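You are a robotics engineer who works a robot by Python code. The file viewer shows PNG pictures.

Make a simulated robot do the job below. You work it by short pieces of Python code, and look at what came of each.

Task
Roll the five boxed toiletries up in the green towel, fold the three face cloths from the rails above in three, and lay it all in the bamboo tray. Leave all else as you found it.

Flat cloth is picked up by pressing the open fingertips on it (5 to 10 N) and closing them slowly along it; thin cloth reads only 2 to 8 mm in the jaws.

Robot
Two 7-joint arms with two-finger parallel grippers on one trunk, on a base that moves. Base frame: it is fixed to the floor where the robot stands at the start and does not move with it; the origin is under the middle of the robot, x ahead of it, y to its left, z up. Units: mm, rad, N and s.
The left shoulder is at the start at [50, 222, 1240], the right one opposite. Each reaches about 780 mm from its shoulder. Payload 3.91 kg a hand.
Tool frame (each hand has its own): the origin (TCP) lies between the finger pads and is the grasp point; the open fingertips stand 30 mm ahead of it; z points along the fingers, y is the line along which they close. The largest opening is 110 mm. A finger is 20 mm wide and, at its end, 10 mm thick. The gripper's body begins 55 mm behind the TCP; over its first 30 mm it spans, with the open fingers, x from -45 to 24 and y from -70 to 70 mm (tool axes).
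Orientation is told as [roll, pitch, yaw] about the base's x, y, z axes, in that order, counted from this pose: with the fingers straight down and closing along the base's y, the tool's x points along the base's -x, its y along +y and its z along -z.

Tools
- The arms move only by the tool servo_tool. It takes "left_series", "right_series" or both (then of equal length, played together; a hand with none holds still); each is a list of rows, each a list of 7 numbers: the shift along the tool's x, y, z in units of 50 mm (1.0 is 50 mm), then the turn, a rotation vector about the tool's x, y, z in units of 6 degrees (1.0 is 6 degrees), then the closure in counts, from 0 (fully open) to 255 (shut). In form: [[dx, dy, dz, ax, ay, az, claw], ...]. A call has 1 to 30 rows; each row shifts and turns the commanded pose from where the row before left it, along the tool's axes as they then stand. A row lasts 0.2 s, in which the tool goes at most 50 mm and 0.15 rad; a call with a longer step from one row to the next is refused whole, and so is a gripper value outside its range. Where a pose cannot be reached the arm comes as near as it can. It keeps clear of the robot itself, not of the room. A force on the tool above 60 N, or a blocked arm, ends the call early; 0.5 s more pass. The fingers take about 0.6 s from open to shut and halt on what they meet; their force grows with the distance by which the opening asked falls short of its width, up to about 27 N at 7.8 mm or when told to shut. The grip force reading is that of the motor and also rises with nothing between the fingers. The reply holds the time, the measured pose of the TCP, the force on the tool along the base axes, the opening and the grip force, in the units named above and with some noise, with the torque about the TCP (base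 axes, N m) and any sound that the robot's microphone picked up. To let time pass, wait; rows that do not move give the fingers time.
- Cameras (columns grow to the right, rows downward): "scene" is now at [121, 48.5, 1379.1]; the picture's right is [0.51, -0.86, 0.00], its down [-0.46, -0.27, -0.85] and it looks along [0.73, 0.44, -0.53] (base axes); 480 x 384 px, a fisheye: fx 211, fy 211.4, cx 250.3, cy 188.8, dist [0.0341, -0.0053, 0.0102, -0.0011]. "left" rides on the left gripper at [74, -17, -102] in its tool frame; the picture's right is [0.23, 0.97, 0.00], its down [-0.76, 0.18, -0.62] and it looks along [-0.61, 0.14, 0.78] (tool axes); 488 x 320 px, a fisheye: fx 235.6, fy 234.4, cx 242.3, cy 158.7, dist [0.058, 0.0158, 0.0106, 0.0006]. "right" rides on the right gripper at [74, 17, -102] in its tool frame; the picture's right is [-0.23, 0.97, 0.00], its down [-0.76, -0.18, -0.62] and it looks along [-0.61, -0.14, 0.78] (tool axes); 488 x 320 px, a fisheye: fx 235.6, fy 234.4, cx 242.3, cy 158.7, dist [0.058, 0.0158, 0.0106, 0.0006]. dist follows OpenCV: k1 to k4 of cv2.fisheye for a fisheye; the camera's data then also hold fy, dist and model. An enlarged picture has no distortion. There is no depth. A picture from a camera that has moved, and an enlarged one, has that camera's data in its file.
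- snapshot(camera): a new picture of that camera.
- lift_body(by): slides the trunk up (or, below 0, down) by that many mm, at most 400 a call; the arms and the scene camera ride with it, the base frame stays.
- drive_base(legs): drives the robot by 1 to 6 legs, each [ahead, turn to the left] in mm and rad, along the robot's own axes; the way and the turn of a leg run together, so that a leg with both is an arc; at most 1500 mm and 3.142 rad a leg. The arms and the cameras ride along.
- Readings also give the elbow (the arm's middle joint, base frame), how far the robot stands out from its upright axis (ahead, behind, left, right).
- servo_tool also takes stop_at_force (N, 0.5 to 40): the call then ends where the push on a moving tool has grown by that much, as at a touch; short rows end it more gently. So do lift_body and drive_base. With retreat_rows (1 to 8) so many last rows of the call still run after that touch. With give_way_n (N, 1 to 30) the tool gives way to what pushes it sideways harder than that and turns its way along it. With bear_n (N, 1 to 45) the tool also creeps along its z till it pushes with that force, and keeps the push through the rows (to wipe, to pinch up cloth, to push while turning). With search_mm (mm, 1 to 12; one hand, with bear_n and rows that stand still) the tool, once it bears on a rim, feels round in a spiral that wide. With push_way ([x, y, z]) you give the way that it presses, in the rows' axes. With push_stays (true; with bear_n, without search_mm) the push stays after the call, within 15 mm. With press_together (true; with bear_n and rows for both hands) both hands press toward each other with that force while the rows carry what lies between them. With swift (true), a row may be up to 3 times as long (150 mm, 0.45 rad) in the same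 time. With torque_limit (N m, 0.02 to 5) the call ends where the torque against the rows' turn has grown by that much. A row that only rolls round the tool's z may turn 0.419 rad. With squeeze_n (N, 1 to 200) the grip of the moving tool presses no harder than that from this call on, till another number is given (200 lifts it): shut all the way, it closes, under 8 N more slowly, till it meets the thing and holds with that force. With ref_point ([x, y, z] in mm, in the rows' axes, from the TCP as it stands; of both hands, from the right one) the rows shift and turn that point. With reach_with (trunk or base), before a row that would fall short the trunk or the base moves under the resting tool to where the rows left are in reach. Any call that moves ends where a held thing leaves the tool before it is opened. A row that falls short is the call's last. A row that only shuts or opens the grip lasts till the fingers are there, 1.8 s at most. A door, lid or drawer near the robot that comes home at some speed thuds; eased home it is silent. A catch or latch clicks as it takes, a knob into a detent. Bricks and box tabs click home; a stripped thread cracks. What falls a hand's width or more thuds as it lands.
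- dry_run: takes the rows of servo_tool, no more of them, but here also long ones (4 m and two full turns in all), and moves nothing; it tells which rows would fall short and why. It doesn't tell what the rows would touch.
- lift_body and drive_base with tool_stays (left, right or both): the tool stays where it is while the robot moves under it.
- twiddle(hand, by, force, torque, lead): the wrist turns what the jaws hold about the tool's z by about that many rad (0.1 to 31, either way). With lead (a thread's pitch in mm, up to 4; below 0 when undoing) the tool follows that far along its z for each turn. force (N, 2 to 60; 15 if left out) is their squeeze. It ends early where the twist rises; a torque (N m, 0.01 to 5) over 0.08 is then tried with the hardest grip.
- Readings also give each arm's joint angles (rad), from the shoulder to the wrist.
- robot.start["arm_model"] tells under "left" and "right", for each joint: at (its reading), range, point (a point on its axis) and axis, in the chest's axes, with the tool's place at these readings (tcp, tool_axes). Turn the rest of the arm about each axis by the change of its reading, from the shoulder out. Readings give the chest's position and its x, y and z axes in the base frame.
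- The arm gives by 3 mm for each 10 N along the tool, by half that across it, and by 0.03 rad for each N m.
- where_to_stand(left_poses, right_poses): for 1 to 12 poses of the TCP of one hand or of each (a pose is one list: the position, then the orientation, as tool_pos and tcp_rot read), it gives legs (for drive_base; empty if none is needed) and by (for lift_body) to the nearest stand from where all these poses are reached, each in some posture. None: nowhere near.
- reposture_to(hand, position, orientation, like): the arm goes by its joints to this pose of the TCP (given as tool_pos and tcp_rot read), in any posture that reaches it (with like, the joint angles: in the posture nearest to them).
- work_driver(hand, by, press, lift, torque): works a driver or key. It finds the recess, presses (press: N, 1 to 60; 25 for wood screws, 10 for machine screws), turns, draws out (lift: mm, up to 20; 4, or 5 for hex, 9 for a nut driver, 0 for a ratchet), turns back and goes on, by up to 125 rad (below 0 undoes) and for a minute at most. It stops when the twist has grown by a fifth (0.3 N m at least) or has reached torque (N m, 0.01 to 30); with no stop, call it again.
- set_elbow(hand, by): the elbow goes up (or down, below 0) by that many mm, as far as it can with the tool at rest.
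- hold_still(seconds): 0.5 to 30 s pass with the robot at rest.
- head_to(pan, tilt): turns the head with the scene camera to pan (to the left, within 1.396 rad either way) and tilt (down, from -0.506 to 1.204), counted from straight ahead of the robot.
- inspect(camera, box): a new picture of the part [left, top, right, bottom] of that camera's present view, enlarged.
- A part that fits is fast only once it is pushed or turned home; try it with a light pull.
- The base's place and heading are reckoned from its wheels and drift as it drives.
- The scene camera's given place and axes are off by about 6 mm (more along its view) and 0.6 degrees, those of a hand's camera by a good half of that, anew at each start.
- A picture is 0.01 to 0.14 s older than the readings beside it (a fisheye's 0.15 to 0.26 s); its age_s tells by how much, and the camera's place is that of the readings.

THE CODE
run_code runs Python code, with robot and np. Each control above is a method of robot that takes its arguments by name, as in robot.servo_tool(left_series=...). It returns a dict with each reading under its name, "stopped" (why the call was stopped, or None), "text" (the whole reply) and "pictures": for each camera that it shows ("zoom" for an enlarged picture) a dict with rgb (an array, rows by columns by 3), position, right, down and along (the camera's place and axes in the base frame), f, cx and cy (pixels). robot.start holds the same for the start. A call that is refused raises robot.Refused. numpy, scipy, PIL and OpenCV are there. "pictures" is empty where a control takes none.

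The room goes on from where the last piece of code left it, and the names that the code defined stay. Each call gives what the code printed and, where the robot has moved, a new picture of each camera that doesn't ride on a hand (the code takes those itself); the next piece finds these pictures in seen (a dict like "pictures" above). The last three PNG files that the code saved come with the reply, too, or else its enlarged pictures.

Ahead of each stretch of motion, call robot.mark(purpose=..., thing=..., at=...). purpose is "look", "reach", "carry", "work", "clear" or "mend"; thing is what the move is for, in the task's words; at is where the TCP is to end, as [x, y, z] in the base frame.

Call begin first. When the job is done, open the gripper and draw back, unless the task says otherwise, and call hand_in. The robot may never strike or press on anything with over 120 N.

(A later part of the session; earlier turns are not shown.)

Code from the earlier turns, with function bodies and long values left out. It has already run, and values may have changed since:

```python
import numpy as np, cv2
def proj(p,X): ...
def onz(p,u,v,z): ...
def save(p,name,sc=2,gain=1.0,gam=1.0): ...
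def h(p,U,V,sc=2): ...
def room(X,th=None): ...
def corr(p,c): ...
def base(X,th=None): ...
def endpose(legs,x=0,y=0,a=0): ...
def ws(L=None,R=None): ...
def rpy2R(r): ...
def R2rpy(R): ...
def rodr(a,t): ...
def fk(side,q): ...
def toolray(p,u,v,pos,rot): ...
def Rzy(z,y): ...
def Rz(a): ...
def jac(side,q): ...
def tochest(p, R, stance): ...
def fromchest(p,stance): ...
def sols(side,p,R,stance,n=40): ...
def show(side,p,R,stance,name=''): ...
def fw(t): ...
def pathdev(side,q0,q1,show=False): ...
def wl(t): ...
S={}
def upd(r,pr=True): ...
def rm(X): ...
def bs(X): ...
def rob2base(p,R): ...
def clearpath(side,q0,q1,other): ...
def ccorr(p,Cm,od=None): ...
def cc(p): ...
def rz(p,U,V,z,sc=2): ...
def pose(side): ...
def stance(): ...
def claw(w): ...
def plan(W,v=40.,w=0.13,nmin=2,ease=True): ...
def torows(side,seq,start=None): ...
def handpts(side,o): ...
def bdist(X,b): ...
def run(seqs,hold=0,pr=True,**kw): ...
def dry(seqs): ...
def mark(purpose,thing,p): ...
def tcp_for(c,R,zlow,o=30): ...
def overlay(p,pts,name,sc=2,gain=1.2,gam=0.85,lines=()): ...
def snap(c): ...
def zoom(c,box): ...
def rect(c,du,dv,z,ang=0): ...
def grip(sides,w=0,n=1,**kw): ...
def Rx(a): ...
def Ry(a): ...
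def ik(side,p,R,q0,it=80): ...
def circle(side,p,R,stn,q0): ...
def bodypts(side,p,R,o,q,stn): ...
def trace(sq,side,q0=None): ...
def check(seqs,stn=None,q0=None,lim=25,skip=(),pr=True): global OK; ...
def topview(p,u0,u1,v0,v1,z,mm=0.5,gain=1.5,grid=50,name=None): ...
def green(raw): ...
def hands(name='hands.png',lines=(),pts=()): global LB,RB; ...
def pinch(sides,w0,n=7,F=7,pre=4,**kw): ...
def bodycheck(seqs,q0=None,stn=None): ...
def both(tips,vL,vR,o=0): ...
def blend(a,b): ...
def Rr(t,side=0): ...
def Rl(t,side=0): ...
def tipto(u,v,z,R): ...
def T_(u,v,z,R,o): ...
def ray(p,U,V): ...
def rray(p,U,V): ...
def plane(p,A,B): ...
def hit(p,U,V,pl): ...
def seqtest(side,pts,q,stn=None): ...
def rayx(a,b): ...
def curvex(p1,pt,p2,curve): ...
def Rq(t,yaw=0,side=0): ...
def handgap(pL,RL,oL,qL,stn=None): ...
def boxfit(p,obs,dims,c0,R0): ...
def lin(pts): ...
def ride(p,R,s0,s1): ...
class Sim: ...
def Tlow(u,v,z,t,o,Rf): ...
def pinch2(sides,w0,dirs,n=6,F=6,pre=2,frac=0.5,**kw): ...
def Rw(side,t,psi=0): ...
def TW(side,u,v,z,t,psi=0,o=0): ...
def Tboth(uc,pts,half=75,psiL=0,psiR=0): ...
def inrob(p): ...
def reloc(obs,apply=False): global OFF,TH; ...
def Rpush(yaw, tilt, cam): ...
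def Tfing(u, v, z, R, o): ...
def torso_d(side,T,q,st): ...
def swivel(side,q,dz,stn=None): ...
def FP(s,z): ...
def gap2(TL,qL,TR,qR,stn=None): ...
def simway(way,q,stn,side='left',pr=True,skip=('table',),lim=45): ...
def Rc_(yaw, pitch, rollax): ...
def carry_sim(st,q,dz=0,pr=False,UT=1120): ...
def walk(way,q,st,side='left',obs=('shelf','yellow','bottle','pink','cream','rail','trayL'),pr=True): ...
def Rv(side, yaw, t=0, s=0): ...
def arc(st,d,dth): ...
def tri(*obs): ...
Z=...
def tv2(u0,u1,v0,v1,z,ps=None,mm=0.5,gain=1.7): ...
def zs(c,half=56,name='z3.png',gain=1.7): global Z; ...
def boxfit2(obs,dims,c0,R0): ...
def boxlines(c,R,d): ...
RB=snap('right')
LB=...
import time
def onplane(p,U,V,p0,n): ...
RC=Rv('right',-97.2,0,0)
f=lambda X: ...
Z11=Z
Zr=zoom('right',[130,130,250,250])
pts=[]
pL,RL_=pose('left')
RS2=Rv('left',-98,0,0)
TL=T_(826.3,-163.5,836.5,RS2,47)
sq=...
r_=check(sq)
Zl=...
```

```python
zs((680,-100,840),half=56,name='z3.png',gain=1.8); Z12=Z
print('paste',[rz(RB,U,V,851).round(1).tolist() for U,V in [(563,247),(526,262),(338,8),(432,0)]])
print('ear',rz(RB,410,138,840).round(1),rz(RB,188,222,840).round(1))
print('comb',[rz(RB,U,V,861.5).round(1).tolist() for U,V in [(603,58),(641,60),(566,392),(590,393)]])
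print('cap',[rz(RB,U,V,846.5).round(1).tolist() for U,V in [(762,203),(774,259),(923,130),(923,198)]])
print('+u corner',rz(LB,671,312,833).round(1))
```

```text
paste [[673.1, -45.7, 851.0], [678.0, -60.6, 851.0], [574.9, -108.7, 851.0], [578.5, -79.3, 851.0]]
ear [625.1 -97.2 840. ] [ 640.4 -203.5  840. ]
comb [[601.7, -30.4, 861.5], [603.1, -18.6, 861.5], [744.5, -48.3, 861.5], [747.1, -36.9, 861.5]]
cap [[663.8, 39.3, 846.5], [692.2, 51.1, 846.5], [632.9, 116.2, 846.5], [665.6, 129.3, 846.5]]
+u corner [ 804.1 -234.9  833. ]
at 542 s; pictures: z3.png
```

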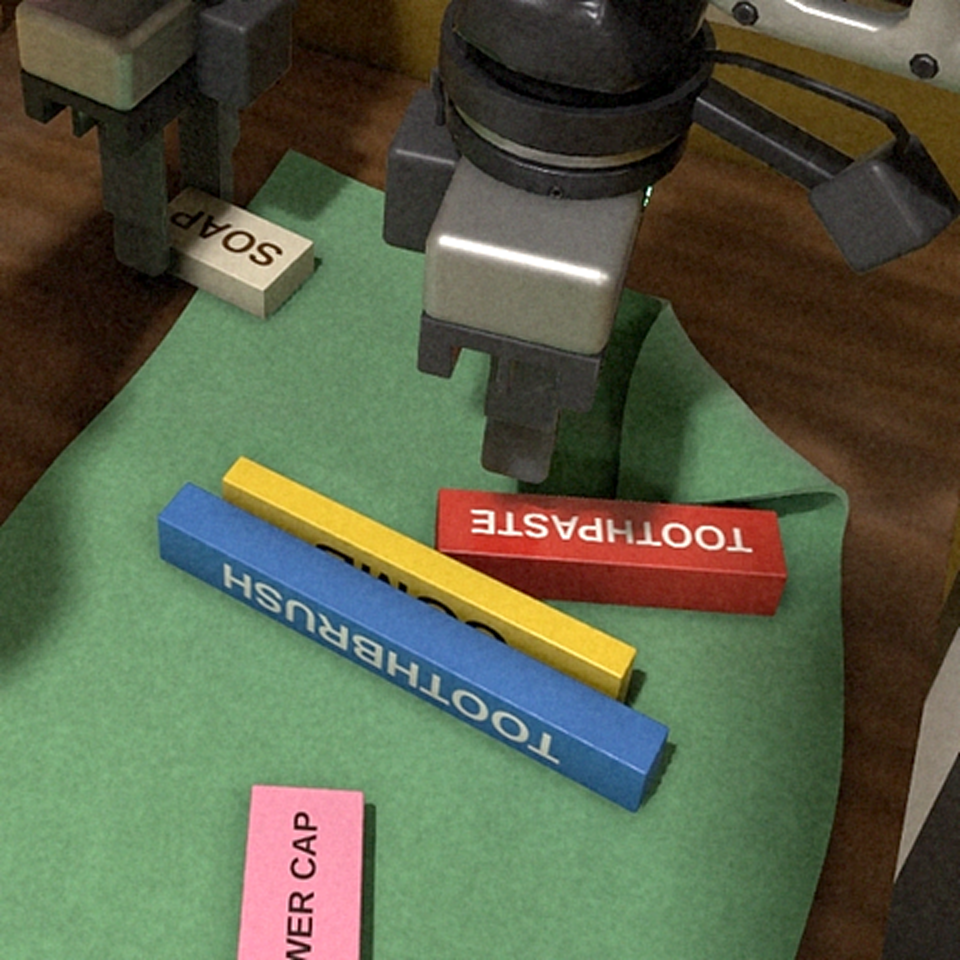

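```python
P=[rz(Z12,U,V,851) for U,V in [(440,489),(438,537),(777,511),(786,575)]]; print(np.round(P,1).tolist())
Ph=[rz(RB,U,V,851) for U,V in [(563,247),(541,170),(500,130),(455,50),(470,225),(420,140),(370,60)]]; print(np.round(Ph,1).tolist())
cP=np.mean(P,0); aP=(P[0]+P[1]-P[2]-P[3]); aP/=np.linalg.norm(aP); yP=np.degrees(np.arctan2(aP[1],aP[0])); print(cP,yP)
nP=np.array([-aP[1],aP[0],0]); print([round(float((x-cP)@nP),1) for x in Ph])
```

```text
[[680.6, -73.8, 851.0], [674.3, -55.0, 851.0], [576.2, -111.8, 851.0], [568.4, -87.4, 851.0]]
[[673.1, -45.7, 851.0], [640.4, -51.7, 851.0], [624.1, -64.2, 851.0], [595.3, -74.8, 851.0], [658.8, -79.9, 851.0], [623.5, -91.7, 851.0], [593.5, -102.4, 851.0]]
[624.88 -81.96 851.  ] 18.506227555990023
[19.1, 23.8, 17.1, 16.1, -8.8, -8.8, -9.4]
at 542 s; pictures: none, as the robot has not moved
```

```python
RP=Rv('right',-90+18.5,0,0); gP=cP+16*aP+3*nP
RSp=Rv('left',-97.2,0,0)
sq=plan({'right':[T_(gP[0]+3,gP[1],870,RP,26),T_(gP[0],gP[1],857,RP,34)],'left':[T_(824,-158,856,RS2,0),T_(812,-120,866,RSp,0)]},v=[10,16]); r_=check(sq)
print(gap2(sq['left'][-1],r_['left'],sq['right'][-1],r_['right']))
if OK:
    mark('reach','toothpaste box',tipto(gP[0],gP[1],842,RP)); run(sq,hold=1)
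    time.sleep(0.3); Zr=zoom('right',[150,40,350,240]); overlay(Zr,[],'a.png',gain=1.7); hands()
```

```text
right rows 7 ikerr 0.0001 margin 0.49 J 6 q [1.38, 0.24, -1.59, 1.36, 1.4, -1.47, -0.5] elbow [ 361.   -5. 1109.]
     {}
left rows 7 ikerr 0.0001 margin 0.39 J 6 q [1.26, 0.31, -1.23, 1.02, 1.19, -1.61, -1.31] elbow [ 904.  153. 1081.]
     {('tip', 'table'): (11.5, 0)}
(85, 'box', 'box')
t=543.3 stopped=None base=[182.7, 619.5, -0.689] chest z=1164.9
left: p=[ 812.95 -119.87  896.1 ] z=[-0.0, -0.0, -1.0] y=[-0.13, -0.99, 0.0] F=[ 1.29 -0.43  0.4 ] open=33.8 gf=13.1 elbow=[ 907.  154. 1086.]
     q=[1.27, 0.31, -1.27, 1.02, 1.22, -1.59, -1.3]
right: p=[639.41 -74.67 886.5 ] z=[0.0, -0.0, -1.0] y=[-0.31, 0.95, -0.0] F=[0.81 0.28 0.1 ] open=34.0 gf=0.0 elbow=[ 361.   -6. 1111.]
     q=[1.39, 0.24, -1.6, 1.36, 1.41, -1.46, -0.49]
  | left joints allow a turn about the tool's z of: [1.745, -4.887] | right joints allow a turn about the tool's z of: [3.491, -2.443] | stops so far: 2
   err {'right': [0.3, -0.6, -0.5], 'left': [1.0, 0.1, 0.1]}
at 543 s; pictures: scene, a.png, hands.png
```

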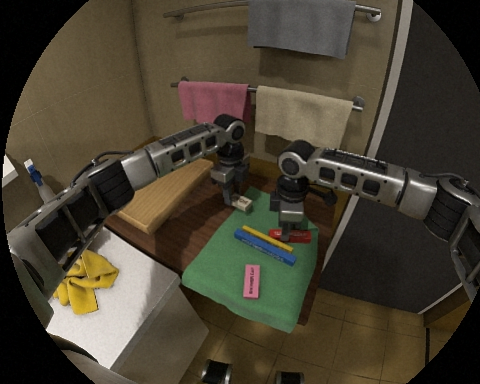

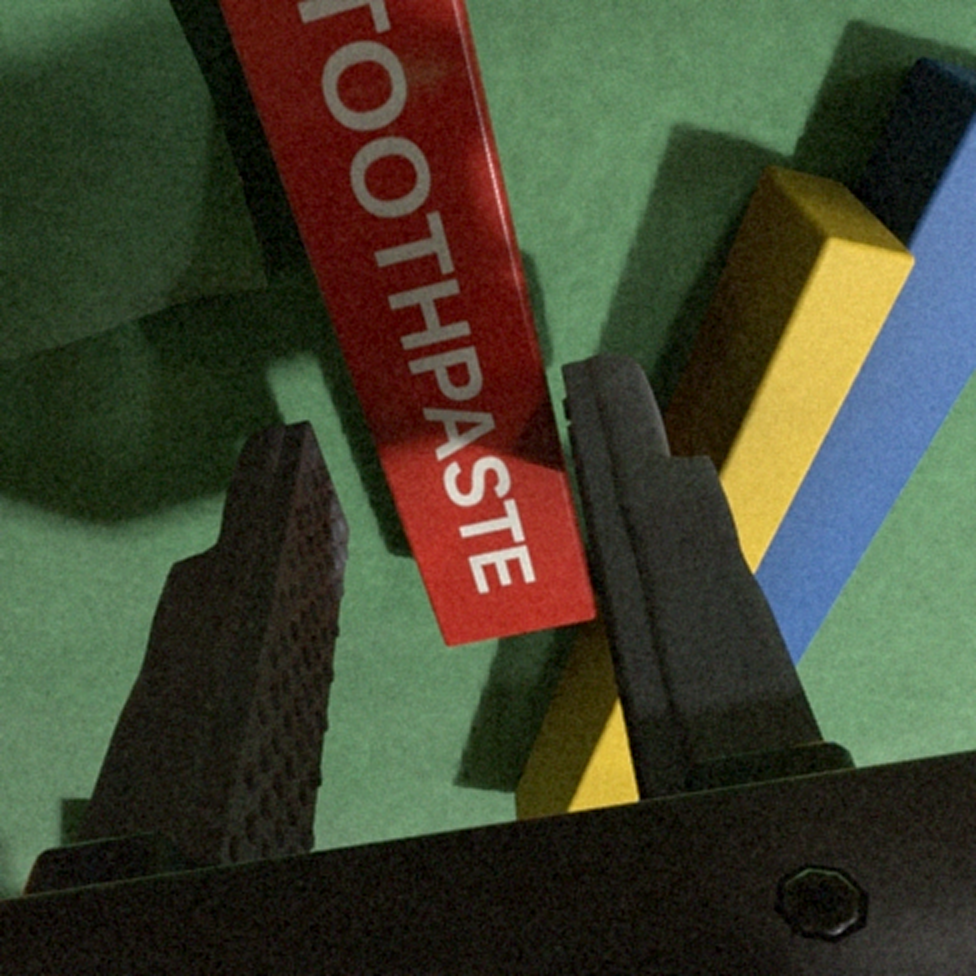

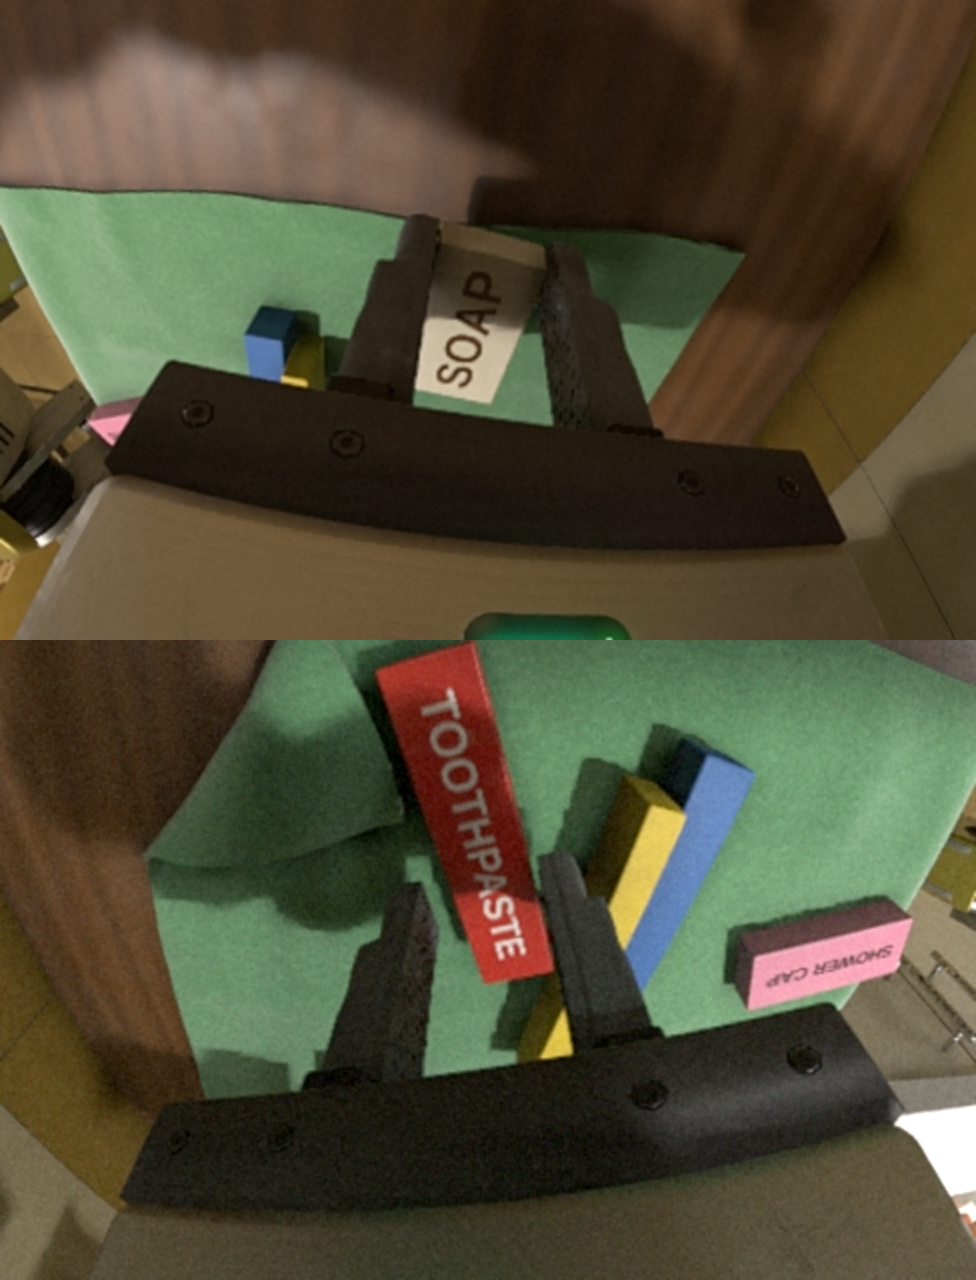

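```python
pR,RR_=pose('right'); f=lambda X:(RR_.T@(X-pR)).round(1)
print('paste',[f(rz(Zr,U,V,851)).tolist() for U,V in [(446,644),(596,617),(305,255),(520,270)]])
print('finger inner tips',f(rz(Zr,310,423,856.5)),f(rz(Zr,563,366,856.5)))
print('comb far top',f(rz(Zr,828,237,861.5)),f(rz(Zr,722,470,861.5)),f(rz(Zr,570,810,861.5)),'ear',f(rz(Zr,268,285,838)))
```

```text
paste [[-42.4, -8.9, 35.6], [-42.2, 17.9, 35.5], [30.3, -11.4, 35.5], [21.6, 16.5, 35.4]]
finger inner tips [  8.4 -17.2  30. ] [ 9.  19.9 29.9]
comb far top [21.2 54.3 24.8] [-9.8 39.5 24.9] [-79.7   6.5  25.1] ear [ 22.9 -21.1  48.5]
at 543 s; pictures: none, as the robot has not moved
```

```python
d=RR_[:,1]*1.2+RR_[:,0]*1.0
run({'right':[(pR+d+np.array([0,0,-z]),RR_,33) for z in (1.5,6,11,14.3)]},pr=False)
r=grip(['right'],0,1,squeeze_n=15); upd(r)
if 22<S['right_opening']<26.5:
    p1,R1=pose('right'); t1=p1+30*R1[:,2]
    RPp=Rv('right',-97.2,0,0)
    WR=[T_(t1[0],t1[1]+1,866,R1,0),T_(615,-85,893,Rv('right',-80,0,0),0),T_(560,-110,900,Rv('right',-92,0,3),0)]
    WL=[(pose('left')[0],RSp,0),T_(795,-98,862,RSp,0),T_(760,-75,850,RSp,0)]
    sq=plan({'right':WR,'left':WL},v=[14,22,22]); r_=check(sq)
    print(gap2(sq['left'][-1],r_['left'],sq['right'][-1],r_['right']))
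    if OK:
        mark('carry','soap box',tipto(756,-68,837,RSp)); run(sq,hold=1)
time.sleep(0.3); zs((690,-100,840),half=60,name='z3.png',gain=1.8); hands()
```

```text
t=545.4 stopped=None base=[182.7, 619.5, -0.689] chest z=1164.9
left: p=[ 812.78 -120.11  896.1 ] z=[-0.0, -0.0, -1.0] y=[-0.13, -0.99, 0.0] F=[ 1.19 -0.23  0.7 ] open=33.8 gf=12.9 elbow=[ 906.  154. 1086.]
     q=[1.27, 0.31, -1.27, 1.02, 1.22, -1.59, -1.3]
right: p=[638.26 -73.36 872.  ] z=[0.0, -0.0, -1.0] y=[-0.31, 0.95, -0.0] F=[0.11 1.02 1.5 ] open=25.1 gf=13.0 elbow=[ 361.   -4. 1103.]
     q=[1.36, 0.24, -1.61, 1.35, 1.39, -1.44, -0.49]
  | right joints allow a turn about the tool's z of: [3.491, -2.443] | stops so far: 2
right rows 8 ikerr 0.0 margin 0.48 J 6 q [1.45, 0.49, -1.55, 1.53, 1.42, -1.52, -0.22] elbow [ 287.   -6. 1133.]
     {('tip', 'table'): (17.8, 0)}
left rows 8 ikerr 0.0 margin 0.39 J 6 q [1.19, 0.36, -1.29, 1.32, 1.2, -1.61, -1.06] elbow [ 917.  167. 1065.]
     {('tip', 'table'): (20.0, 7)}
(108, 'box', 'box')
t=547.5 stopped=None base=[182.7, 619.5, -0.689] chest z=1164.0
left: p=[759.54 -74.37 879.3 ] z=[-0.0, -0.0, -1.0] y=[-0.13, -0.99, 0.0] F=[ 1.05 -1.11  0.5 ] open=33.8 gf=12.7 elbow=[ 917.  168. 1063.]
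     q=[1.19, 0.36, -1.28, 1.33, 1.19, -1.62, -1.06]
right: p=[ 559.43 -108.58  930.  ] z=[-0.01, -0.06, -1.0] y=[0.03, 1.0, -0.06] F=[ 1.18  0.63 -1.5 ] open=25.1 gf=13.1 elbow=[ 286.   -7. 1134.]
     q=[1.46, 0.49, -1.56, 1.54, 1.42, -1.52, -0.22]
  | left joints allow a turn about the tool's z of: [1.92, -4.363] | right joints allow a turn about the tool's z of: [3.316, -2.793] | stops so far: 2
   err {'right': [-0.6, -0.2, 0.0], 'left': [-0.5, 0.6, -0.7]}
at 548 s; pictures: scene, z3.png, hands.png
```

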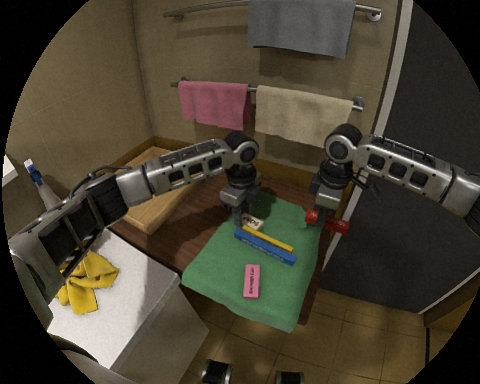

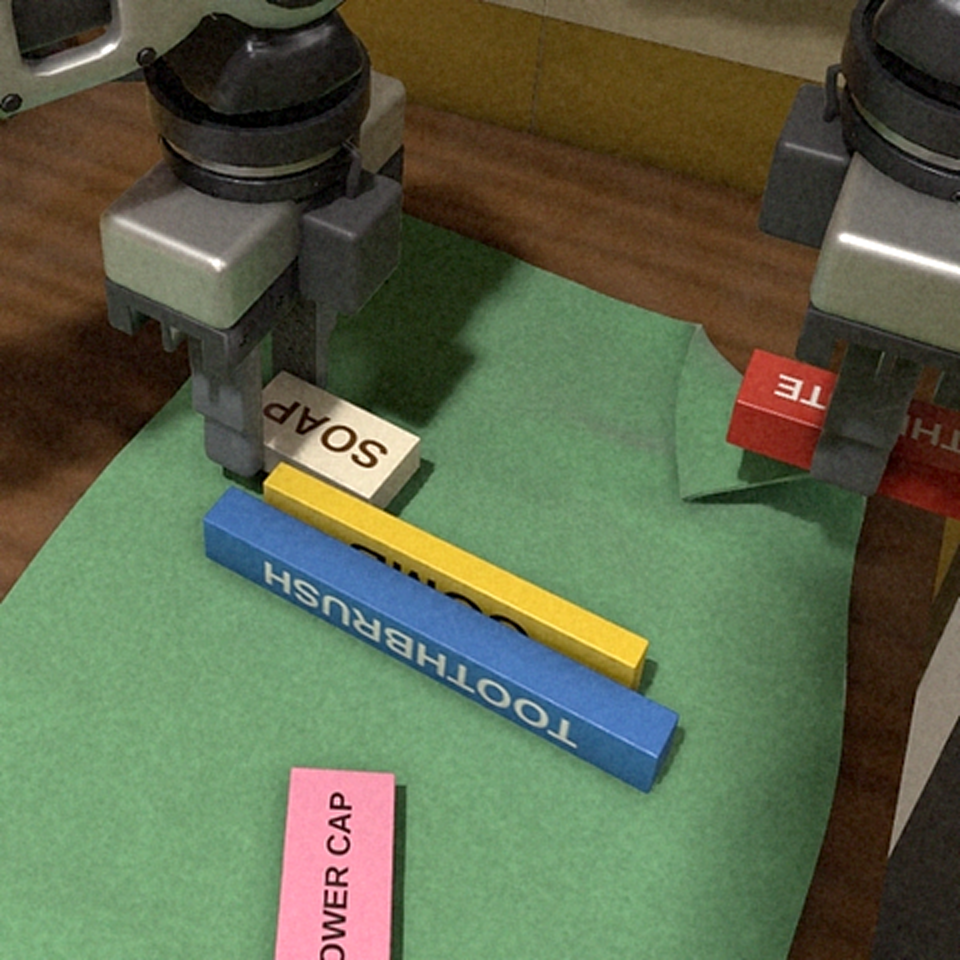

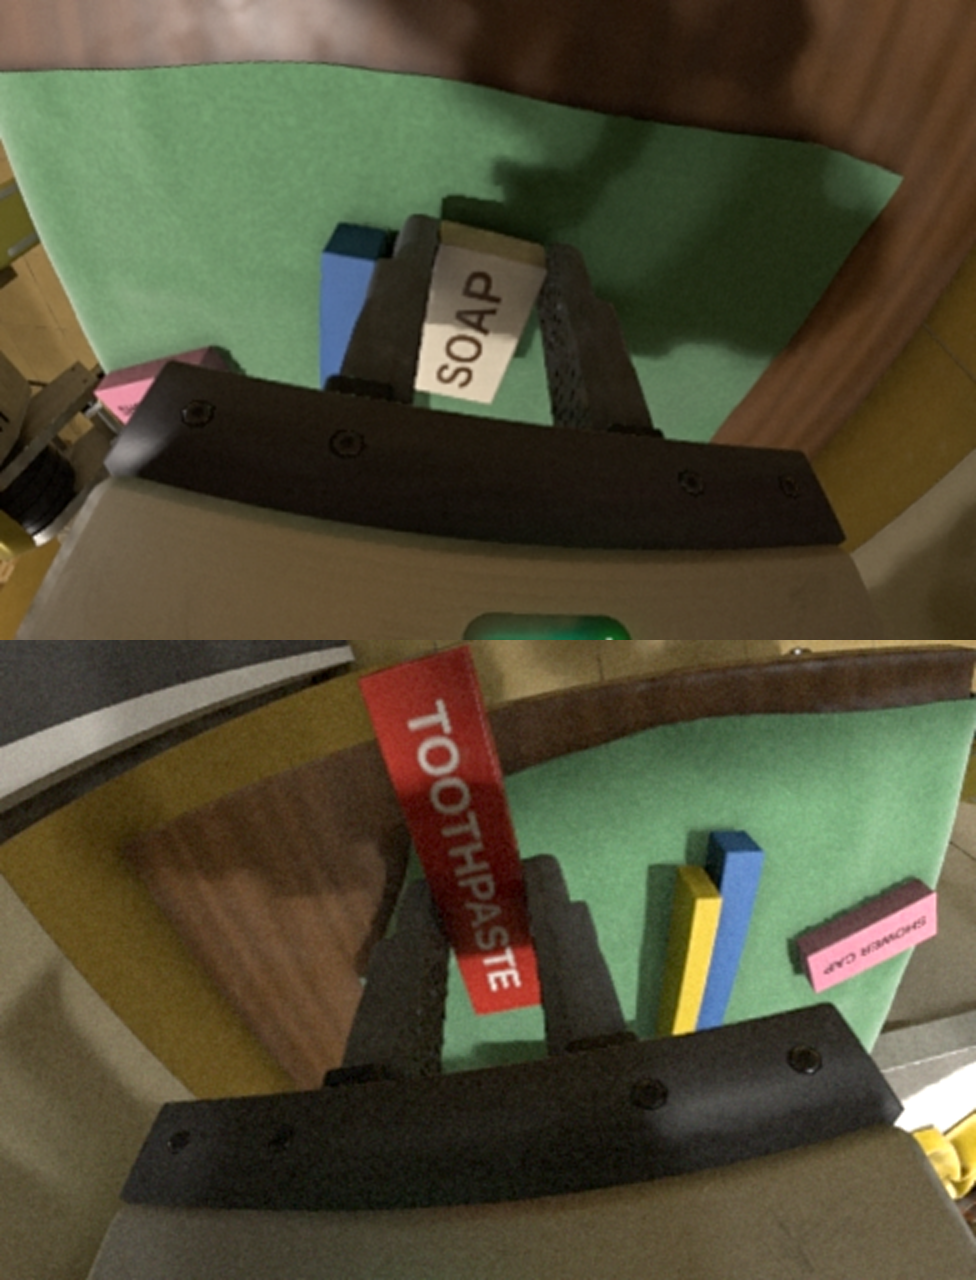

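```python
Z13=Z; pL,RL_=pose('left'); f=lambda X:(RL_.T@(X-pL)).round(1)
print('comb top +u far/near',f(rz(Z13,281,462,861.5)),f(rz(Z13,264,484,861.5)),'-u far',f(rz(Z13,648,641,861.5)))
print('soap top',[f(rz(Z13,U,V,857.5)).tolist() for U,V in [(284,371),(419,436),(372,499)]])
print('brush +u top far/near',f(rz(Z13,233,487,854)),f(rz(Z13,204,522,854)),'hand cam',f(rz(LB,380,258,854)),f(rz(LB,323,251,854)))
print('soap hand cam',[f(rz(LB,U,V,857.5)).tolist() for U,V in [(436,244),(545,264),(415,390),(489,402)]])
```

```text
comb top +u far/near [-19.5 -21.5  17.8] [-19.8 -33.   17.7] -u far [-159.3  -21.1   18. ]
soap top [[5.9, 19.6, 21.9], [-53.7, 18.5, 22.0], [-53.8, -15.8, 21.8]]
brush +u top far/near [ -7.7 -35.   25.2] [ -7.9 -53.2  25.1] hand cam [ -7.7 -33.   25.2] [ -8.8 -51.6  25.1]
soap hand cam [[3.1, -16.4, 21.7], [3.5, 17.4, 21.9], [-62.0, -14.2, 21.9], [-62.2, 15.1, 22.0]]
at 548 s; pictures: none, as the robot has not moved
```

```python
d=RL_[:,0]*3.5-RL_[:,1]*2.5
run({'left':[(pL+d*k+np.array([0,0,-z]),RL_,0) for k,z in ((0.7,2),(1,6),(1,10),(1,12.2))]},hold=1)
if abs(S['left_wrist_force'][2])<5:
    grip(['left'],39,2)
    p1,R1=pose('left'); t1=p1+30*R1[:,2]
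    Pc=[rz(Z13,U,V,846.5) for U,V in [(291,769),(395,773)]]; print(np.round(Pc,1))
    RCg=Rv('left',-69,0,0)
    W=[T_(t1[0],t1[1],868,R1,40),T_(735,-20,890,Rv('left',-88,0,0),60),T_(680,55,888,Rv('left',-73,0,0),90),T_(665,76,868,RCg,96)]
    sq=plan({'left':W},v=[18,35,35,20]); r_=check(sq)
    print(gap2(sq['left'][-1],r_['left'],pose('right')+(25,),np.array(S['right_joint angles'])))
    if OK:
        mark('reach','shower cap box',tipto(665,76,838,RCg)); run(sq,hold=1)
time.sleep(0.3); zs((680,20,840),half=66,name='z3.png',gain=1.8); hands()
```

```text
t=548.6 stopped=None base=[182.7, 619.5, -0.689] chest z=1164.0
left: p=[763.5  -72.77 867.7 ] z=[-0.0, -0.0, -1.0] y=[-0.13, -0.99, 0.0] F=[ 0.47 -1.07  2.4 ] open=33.8 gf=13.0 elbow=[ 918.  172. 1058.]
     q=[1.17, 0.37, -1.29, 1.32, 1.18, -1.59, -1.07]
right: p=[ 559.61 -108.34  929.8 ] z=[-0.01, -0.06, -1.0] y=[0.03, 1.0, -0.06] F=[ 1.57  0.48 -1.4 ] open=25.1 gf=12.6 elbow=[ 287.   -6. 1134.]
     q=[1.46, 0.49, -1.56, 1.54, 1.42, -1.52, -0.22]
  | left joints allow a turn about the tool's z of: [1.92, -4.538] | stops so far: 2
   err {'left': [0.2, -0.4, 0.6]}
[[693.   46.8 846.5]
 [663.3  34.7 846.5]]
left rows 10 ikerr 0.0001 margin 0.17 J 6 q [1.03, 0.4, -1.28, 2.0, 1.14, -1.82, 0.01] elbow [ 922.  192. 1024.]
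     {('tip', 'table'): (16.1, 0)}
(104, 'bar', 'bar')
t=551.9 stopped=None base=[182.7, 619.5, -0.689] chest z=1164.3
left: p=[665.18  76.24 898.2 ] z=[-0.0, 0.0, -1.0] y=[0.36, -0.93, -0.0] F=[-0.47 -1.01  0.7 ] open=94.8 gf=0.1 elbow=[ 930.  185. 1048.]
     q=[1.13, 0.42, -1.38, 2.0, 1.2, -1.74, 0.04]
right: p=[ 559.61 -108.34  929.8 ] z=[-0.01, -0.06, -1.0] y=[0.03, 1.0, -0.06] F=[-0.12 -0.16 -1.2 ] open=25.1 gf=12.8 elbow=[ 287.   -6. 1134.]
     q=[1.46, 0.49, -1.56, 1.54, 1.42, -1.52, -0.22]
  | left joints allow a turn about the tool's z of: [3.142, -2.967] | stops so far: 2
   err {'left': [0.2, 0.2, 0.2]}
at 552 s; pictures: scene, z3.png, hands.png
```

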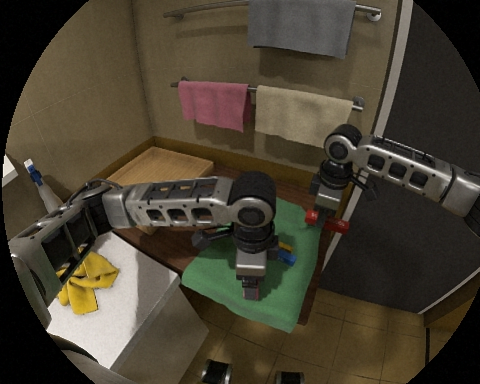

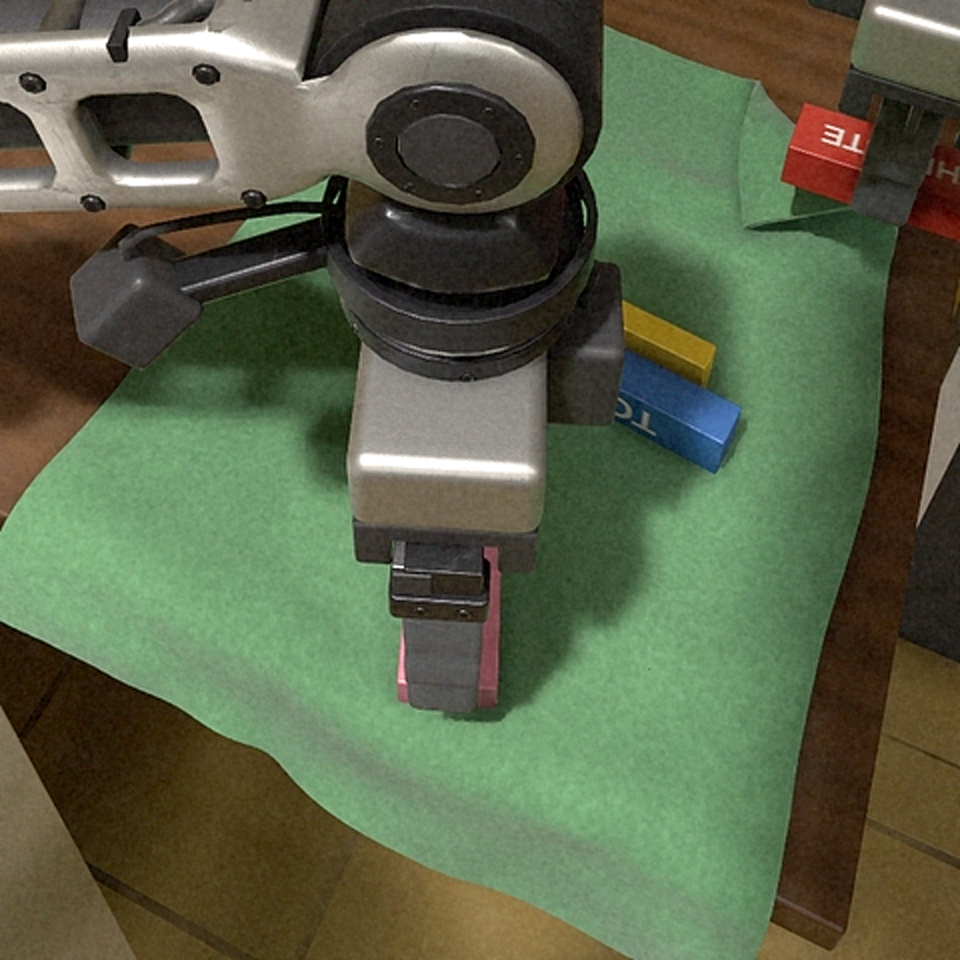

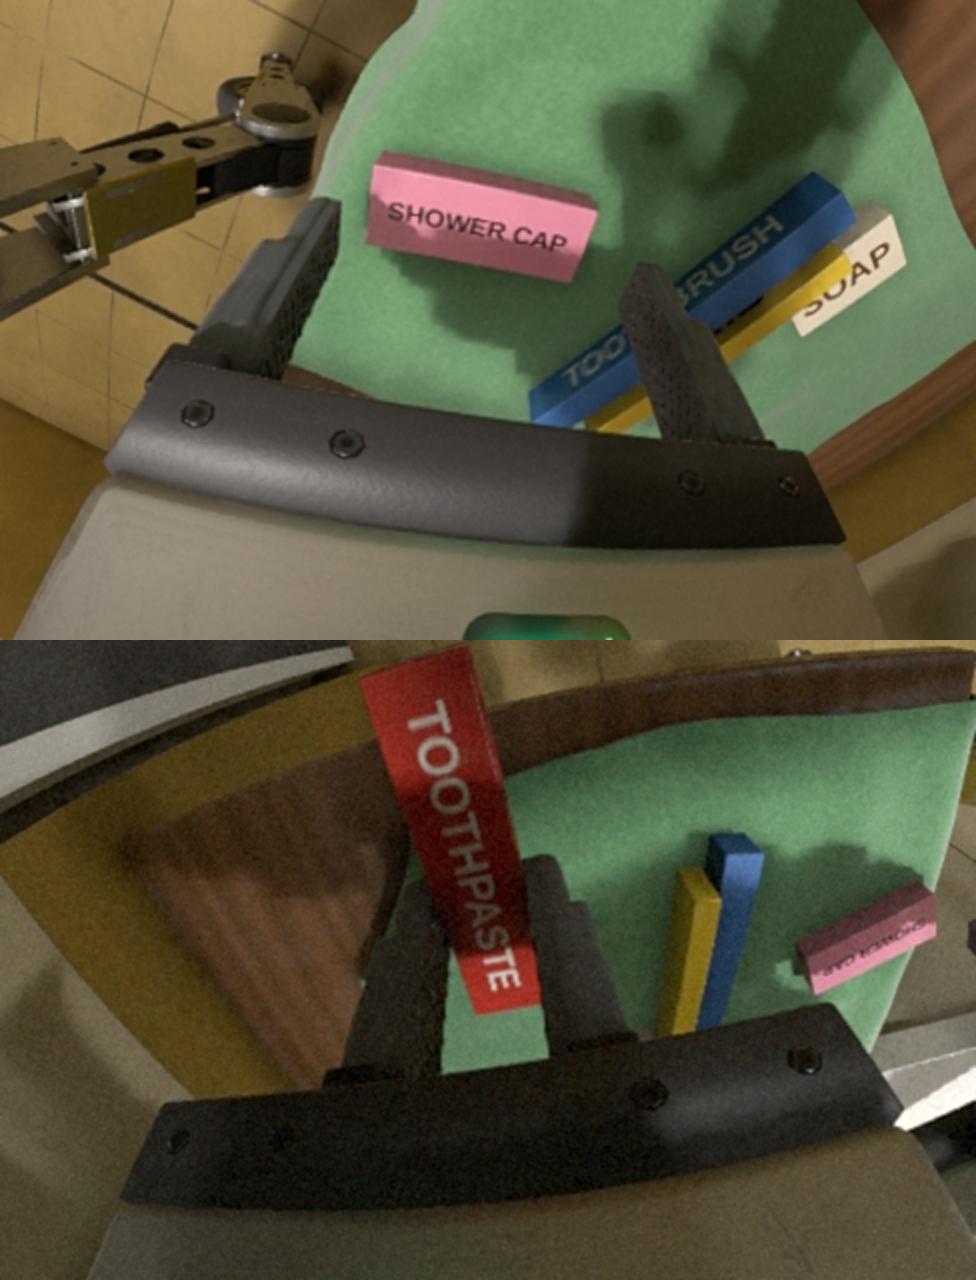

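```python
pL,RL_=pose('left'); f=lambda X:(RL_.T@(X-pL)).round(1)
Pc=np.array([rz(LB,U,V,846.5) for U,V in [(373,166),(599,208),(571,283),(366,242)]]); print([f(x).tolist() for x in Pc])
cC=Pc.mean(0); aC=Pc[1]+Pc[2]-Pc[0]-Pc[3]; yC=np.degrees(np.arctan2(aC[1],aC[0])); print(cC,yC)
print('soap',[rz(LB,U,V,845).round(1).tolist() for U,V in [(803,336),(907,263),(890,214)]])
RCg=Rv('left',yC,0,0)
sq=plan({'left':[T_(cC[0],cC[1],852,RCg,93),T_(cC[0],cC[1],837.5,RCg,91)]},v=11); check(sq)
if OK and np.linalg.norm(cC[:2]-pL[:2])<8:
    run(sq,pr=False); r=grip(['left'],0,1); upd(r)
    if 76<S['left_opening']<82:
        RCp=Rv('left',-7.2,0,0)
        W=[T_(cC[0],cC[1]-2,866,RCg,0),T_(658,20,880,Rv('left',-42,0,0),0),T_(648,-50,878,Rv('left',-12,0,0),0),T_(645,-61,862,RCp,0)]
        sq=plan({'left':W},v=[14,24,24,12]); r_=check(sq)
        WR=[(pose('right')[0]+np.array([-k,-k*0.3,0]),pose('right')[1],0) for k in (15,35,50,52)]
        sq=plan({'left':W,'right':WR},v=[14,24,24,12]); r_=check(sq)
        g=gap2(sq['left'][-1][:2]+(80,),r_['left'],sq['right'][-1][:2]+(25,),r_['right']); print(g)
        print([(p+30*R[:,2]).round().tolist() for p,R,o in sq['left']])
```

```text
[[11.8, -42.9, 51.8], [13.9, 37.8, 51.6], [-19.6, 38.4, 51.6], [-19.0, -42.5, 51.8]]
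[661.31  77.35 846.5 ] -68.61321879716913
soap [[703.7, -85.0, 845.0], [765.3, -96.4, 845.0], [770.8, -61.7, 845.0]]
left rows 5 ikerr 0.0001 margin 0.28 J 6 q [1.08, 0.42, -1.43, 1.97, 1.13, -1.68, 0.04] elbow [ 926.  190. 1034.]
     {('tip', 'table'): (7.5, 4)}
t=555.3 stopped=None base=[182.7, 619.5, -0.689] chest z=1164.3
left: p=[660.8   78.01 867.7 ] z=[0.0, 0.0, -1.0] y=[0.36, -0.93, -0.0] F=[0.77 0.56 0.9 ] open=78.0 gf=15.3 elbow=[ 926.  190. 1034.]
     q=[1.08, 0.41, -1.42, 1.97, 1.13, -1.69, 0.04]
right: p=[ 559.61 -108.34  929.8 ] z=[-0.01, -0.06, -1.0] y=[0.03, 1.0, -0.06] F=[-0.2 -0.1 -1.3] open=25.1 gf=12.7 elbow=[ 287.   -6. 1134.]
     q=[1.46, 0.49, -1.56, 1.54, 1.42, -1.52, -0.22]
  | left joints allow a turn about the tool's z of: [3.142, -3.142] | stops so far: 2
left rows 13 ikerr 0.0 margin 0.24 J 6 q [1.16, 0.11, -1.25, 1.33, 1.1, -1.71, 0.73] elbow [ 849.  141. 1050.]
     {('tip', 'table'): (15.4, 0)}
left rows 13 ikerr 0.0 margin 0.24 J 6 q [1.16, 0.11, -1.25, 1.33, 1.1, -1.71, 0.73] elbow [ 849.  141. 1050.]
     {('tip', 'table'): (15.4, 0)}
right rows 13 ikerr 0.0001 margin 0.49 J 6 q [1.46, 0.63, -1.55, 1.59, 1.42, -1.51, -0.31] elbow [ 245.    3. 1136.]
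     {}
(45, 'bar', 'box')
[[661.0, 78.0, 845.0], [661.0, 77.0, 858.0], [661.0, 74.0, 868.0], [661.0, 64.0, 873.0], [660.0, 46.0, 878.0], [658.0, 26.0, 880.0], [657.0, 9.0, 880.0], [655.0, -11.0, 880.0], [652.0, -30.0, 879.0], [649.0, -45.0, 878.0], [647.0, -55.0, 875.0], [646.0, -59.0, 866.0], [645.0, -61.0, 862.0]]
at 555 s; pictures: scene
```

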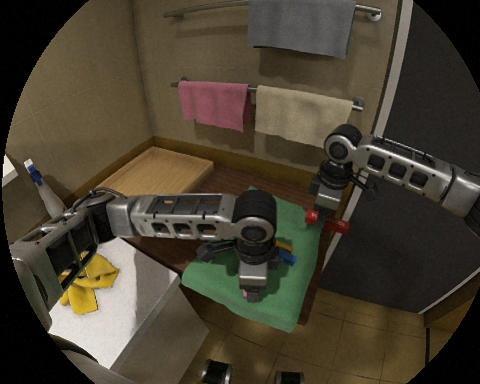

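```python
if OK:
    mark('carry','shower cap box',tipto(646,-55,837.5,RCp)); run(sq,hold=1)
time.sleep(0.3); zs((680,-50,840),half=56,name='z3.png',gain=1.8); hands()
```

```text
t=558.2 stopped=None base=[182.7, 619.5, -0.689] chest z=1164.3
left: p=[644.93 -61.05 892.3 ] z=[0.0, -0.01, -1.0] y=[0.99, -0.12, 0.0] F=[1.46 2.4  1.6 ] open=78.0 gf=14.9 elbow=[ 849.  142. 1048.]
     q=[1.15, 0.11, -1.24, 1.34, 1.09, -1.72, 0.73]
right: p=[ 507.93 -124.22  930.1 ] z=[-0.01, -0.06, -1.0] y=[0.03, 1.0, -0.06] F=[ 0.73  1.2  -0.9 ] open=25.1 gf=12.6 elbow=[ 245.    3. 1134.]
     q=[1.45, 0.63, -1.54, 1.59, 1.42, -1.52, -0.31]
  | left joints allow a turn about the tool's z of: [3.665, -2.443] | right joints allow a turn about the tool's z of: [3.316, -2.618] | stops so far: 2
   err {'left': [-0.1, -0.1, 0.3], 'right': [0.3, -0.3, 0.3]}
at 558 s; pictures: scene, z3.png, hands.png
```

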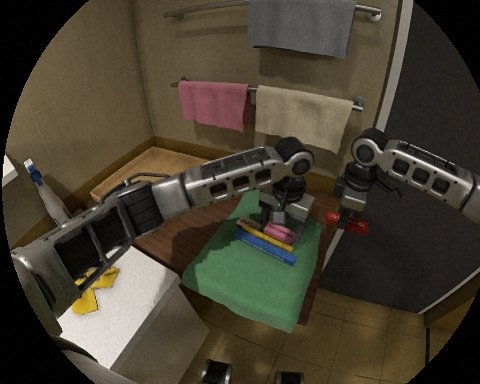

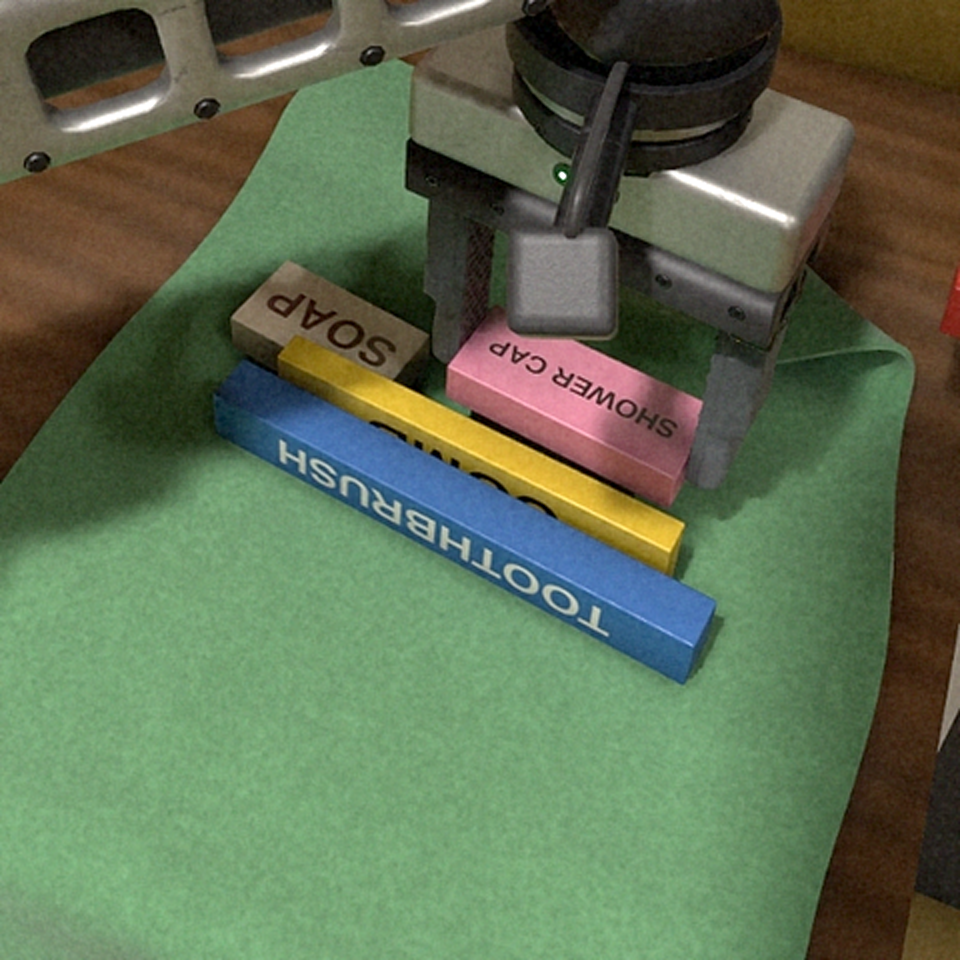

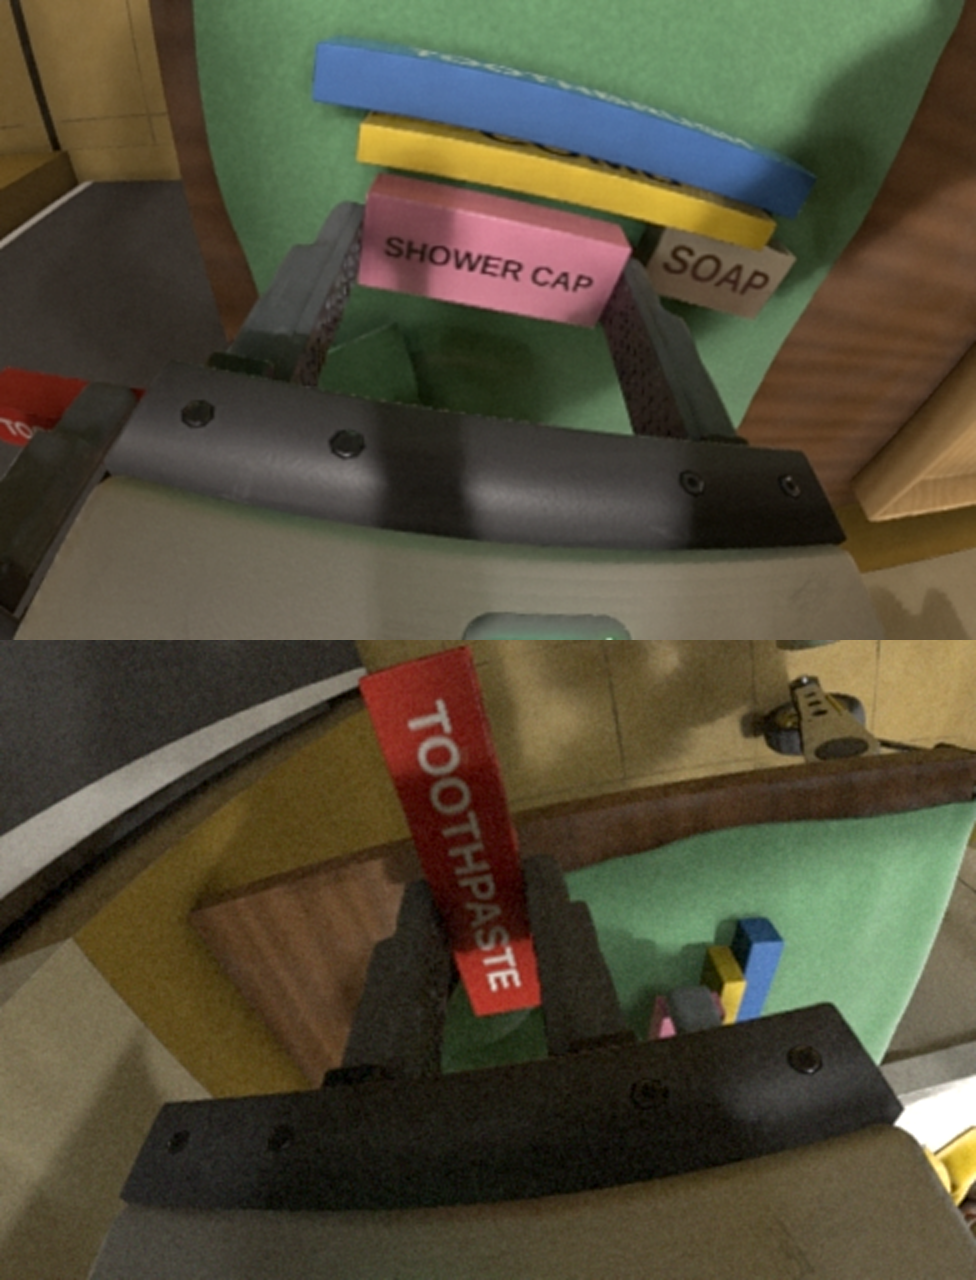

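```python
Z14=Z; pL,RL_=pose('left'); f=lambda X:(RL_.T@(X-pL)).round(1).tolist()
print('hand: comb far top',f(rz(LB,358,160,861.5)),f(rz(LB,560,200,861.5)),f(rz(LB,765,251,861.5)))
print('hand: cap bottom near',f(rz(LB,380,174,857.8)),f(rz(LB,622,226,857.8)),'top',f(rz(LB,368,194,871.3)),f(rz(LB,631,247,871.3)))
print('hand: soap -u end top',f(rz(LB,663,236,845)),f(rz(LB,645,276,845)))
print('scene: comb far top',f(rz(Z14,685,524,861.5)),f(rz(Z14,294,336,861.5)),'cap near top',f(rz(Z14,447,365,871.3)),f(rz(Z14,679,478,871.3)),'soap -u far',f(rz(Z14,431,335,845)))
```

```text
hand: comb far top [21.8, -44.6, 30.6] [22.0, 17.0, 30.7] [23.7, 94.7, 30.9]
hand: cap bottom near [17.0, -38.1, 34.3] [16.8, 40.8, 34.5] top [16.0, -38.8, 20.8] [16.5, 40.5, 21.0]
hand: soap -u end top [11.6, 63.3, 47.4] [-6.7, 63.8, 47.5]
scene: comb far top [22.7, -44.6, 30.6] [23.5, 95.9, 30.9] cap near top [14.4, 42.7, 21.0] [15.3, -38.2, 20.8] soap -u far [-13.8, 62.9, 47.5]
at 558 s; pictures: none, as the robot has not moved
```

```python
d=RL_[:,0]*3+RL_[:,1]*6
run({'left':[(pL+d*k+np.array([0,0,-z]),RL_,0) for k,z in ((0.3,5),(0.7,13),(1,20),(1,23.5),(1,24.6))]},hold=1)
if abs(S['left_wrist_force'][2])<5:
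    grip(['left'],84,2)
    p1,R1=pose('left'); t1=p1+30*R1[:,2]; pR,RR_=pose('right')
    WL=[T_(t1[0],t1[1],872,R1,84),T_(720,-66,895,Rv('left',-35,0,0),65),T_(795,-85,897,Rv('left',-68,0,0),45),T_(820,-110,895,Rv('left',-88,0,0),30),T_(822,-114,893,Rv('left',-90,0,0),28)]
    WR=[(pR,RR_,0),T_(535,-115,899,Rv('right',-93,0,2),0),T_(620,-80,893,RPp,0),T_(680,-61,884,RPp,0),T_(688,-58,875,RPp,0)]
    sq=plan({'left':WL,'right':WR},v=[16,32,32,26,10]); r_=check(sq)
    qL=np.array(S['left_joint angles']); qR=np.array(S['right_joint angles']); gs=[]
    for a,b in zip(sq['left'],sq['right']):
        qL,_=ik('left',*tochest(a[0],a[1],stance()),qL); qR,_=ik('right',*tochest(b[0],b[1],stance()),qR); gs.append(gap2(a,qL,b[:2]+(25,),qR)[0])
    print(gs)
    if OK and min(gs)>25:
        mark('carry','toothpaste box',tipto(688,-56,863,RPp)); run(sq,hold=1)
time.sleep(0.3); zs((680,-50,840),half=56,name='z3.png',gain=1.8); hands()
```

```text
t=559.5 stopped=None base=[182.7, 619.5, -0.689] chest z=1164.3
left: p=[651.68 -58.98 868.1 ] z=[0.0, -0.01, -1.0] y=[0.99, -0.12, 0.0] F=[0.59 0.31 1.4 ] open=78.0 gf=15.6 elbow=[ 852.  149. 1037.]
     q=[1.11, 0.13, -1.26, 1.33, 1.06, -1.68, 0.71]
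right: p=[ 508.13 -124.11  930.1 ] z=[-0.01, -0.06, -1.0] y=[0.03, 1.0, -0.06] F=[ 0.45  1.15 -1.  ] open=25.1 gf=12.8 elbow=[ 245.    3. 1134.]
     q=[1.45, 0.63, -1.54, 1.59, 1.42, -1.52, -0.31]
  | left joints allow a turn about the tool's z of: [3.665, -2.793] | stops so far: 2
   err {'left': [0.4, -0.2, 0.4]}
left rows 16 ikerr 0.0 margin 0.25 J 6 q [1.32, 0.36, -1.28, 1.08, 1.27, -1.63, -1.16] elbow [ 920.  157. 1100.]
     {('tip', 'table'): (16.5, 0)}
right rows 16 ikerr 0.0001 margin 0.47 J 6 q [1.4, 0.08, -1.56, 1.24, 1.41, -1.51, -0.01] elbow [ 406.    2. 1115.]
     {}
[49, 51, 50, 57, 70, 84, 93, 97, 96, 90, 83, 73, 60, 53, 52, 52]
t=564.3 stopped=None base=[182.7, 619.5, -0.689] chest z=1162.9
left: p=[ 822.51 -114.02  921.5 ] z=[-0.0, 0.0, -1.0] y=[0.0, -1.0, -0.0] F=[-1.97  1.03  1.2 ] open=29.7 gf=0.0 elbow=[ 918.  157. 1098.]
     q=[1.32, 0.36, -1.27, 1.07, 1.27, -1.64, -1.17]
right: p=[687.46 -58.55 905.6 ] z=[0.01, 0.0, -1.0] y=[0.13, 0.99, 0.0] F=[-0.54 -1.45  0.3 ] open=24.8 gf=15.9 elbow=[ 404.    0. 1114.]
     q=[1.4, 0.09, -1.56, 1.25, 1.42, -1.51, -0.01]
  | left joints allow a turn about the tool's z of: [1.745, -4.538] | right joints allow a turn about the tool's z of: [2.967, -2.967] | stops so far: 2
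   err {'left': [0.5, -0.0, -1.5], 'right': [-0.5, -0.5, 0.6]}
at 564 s; pictures: scene, z3.png, hands.png
```

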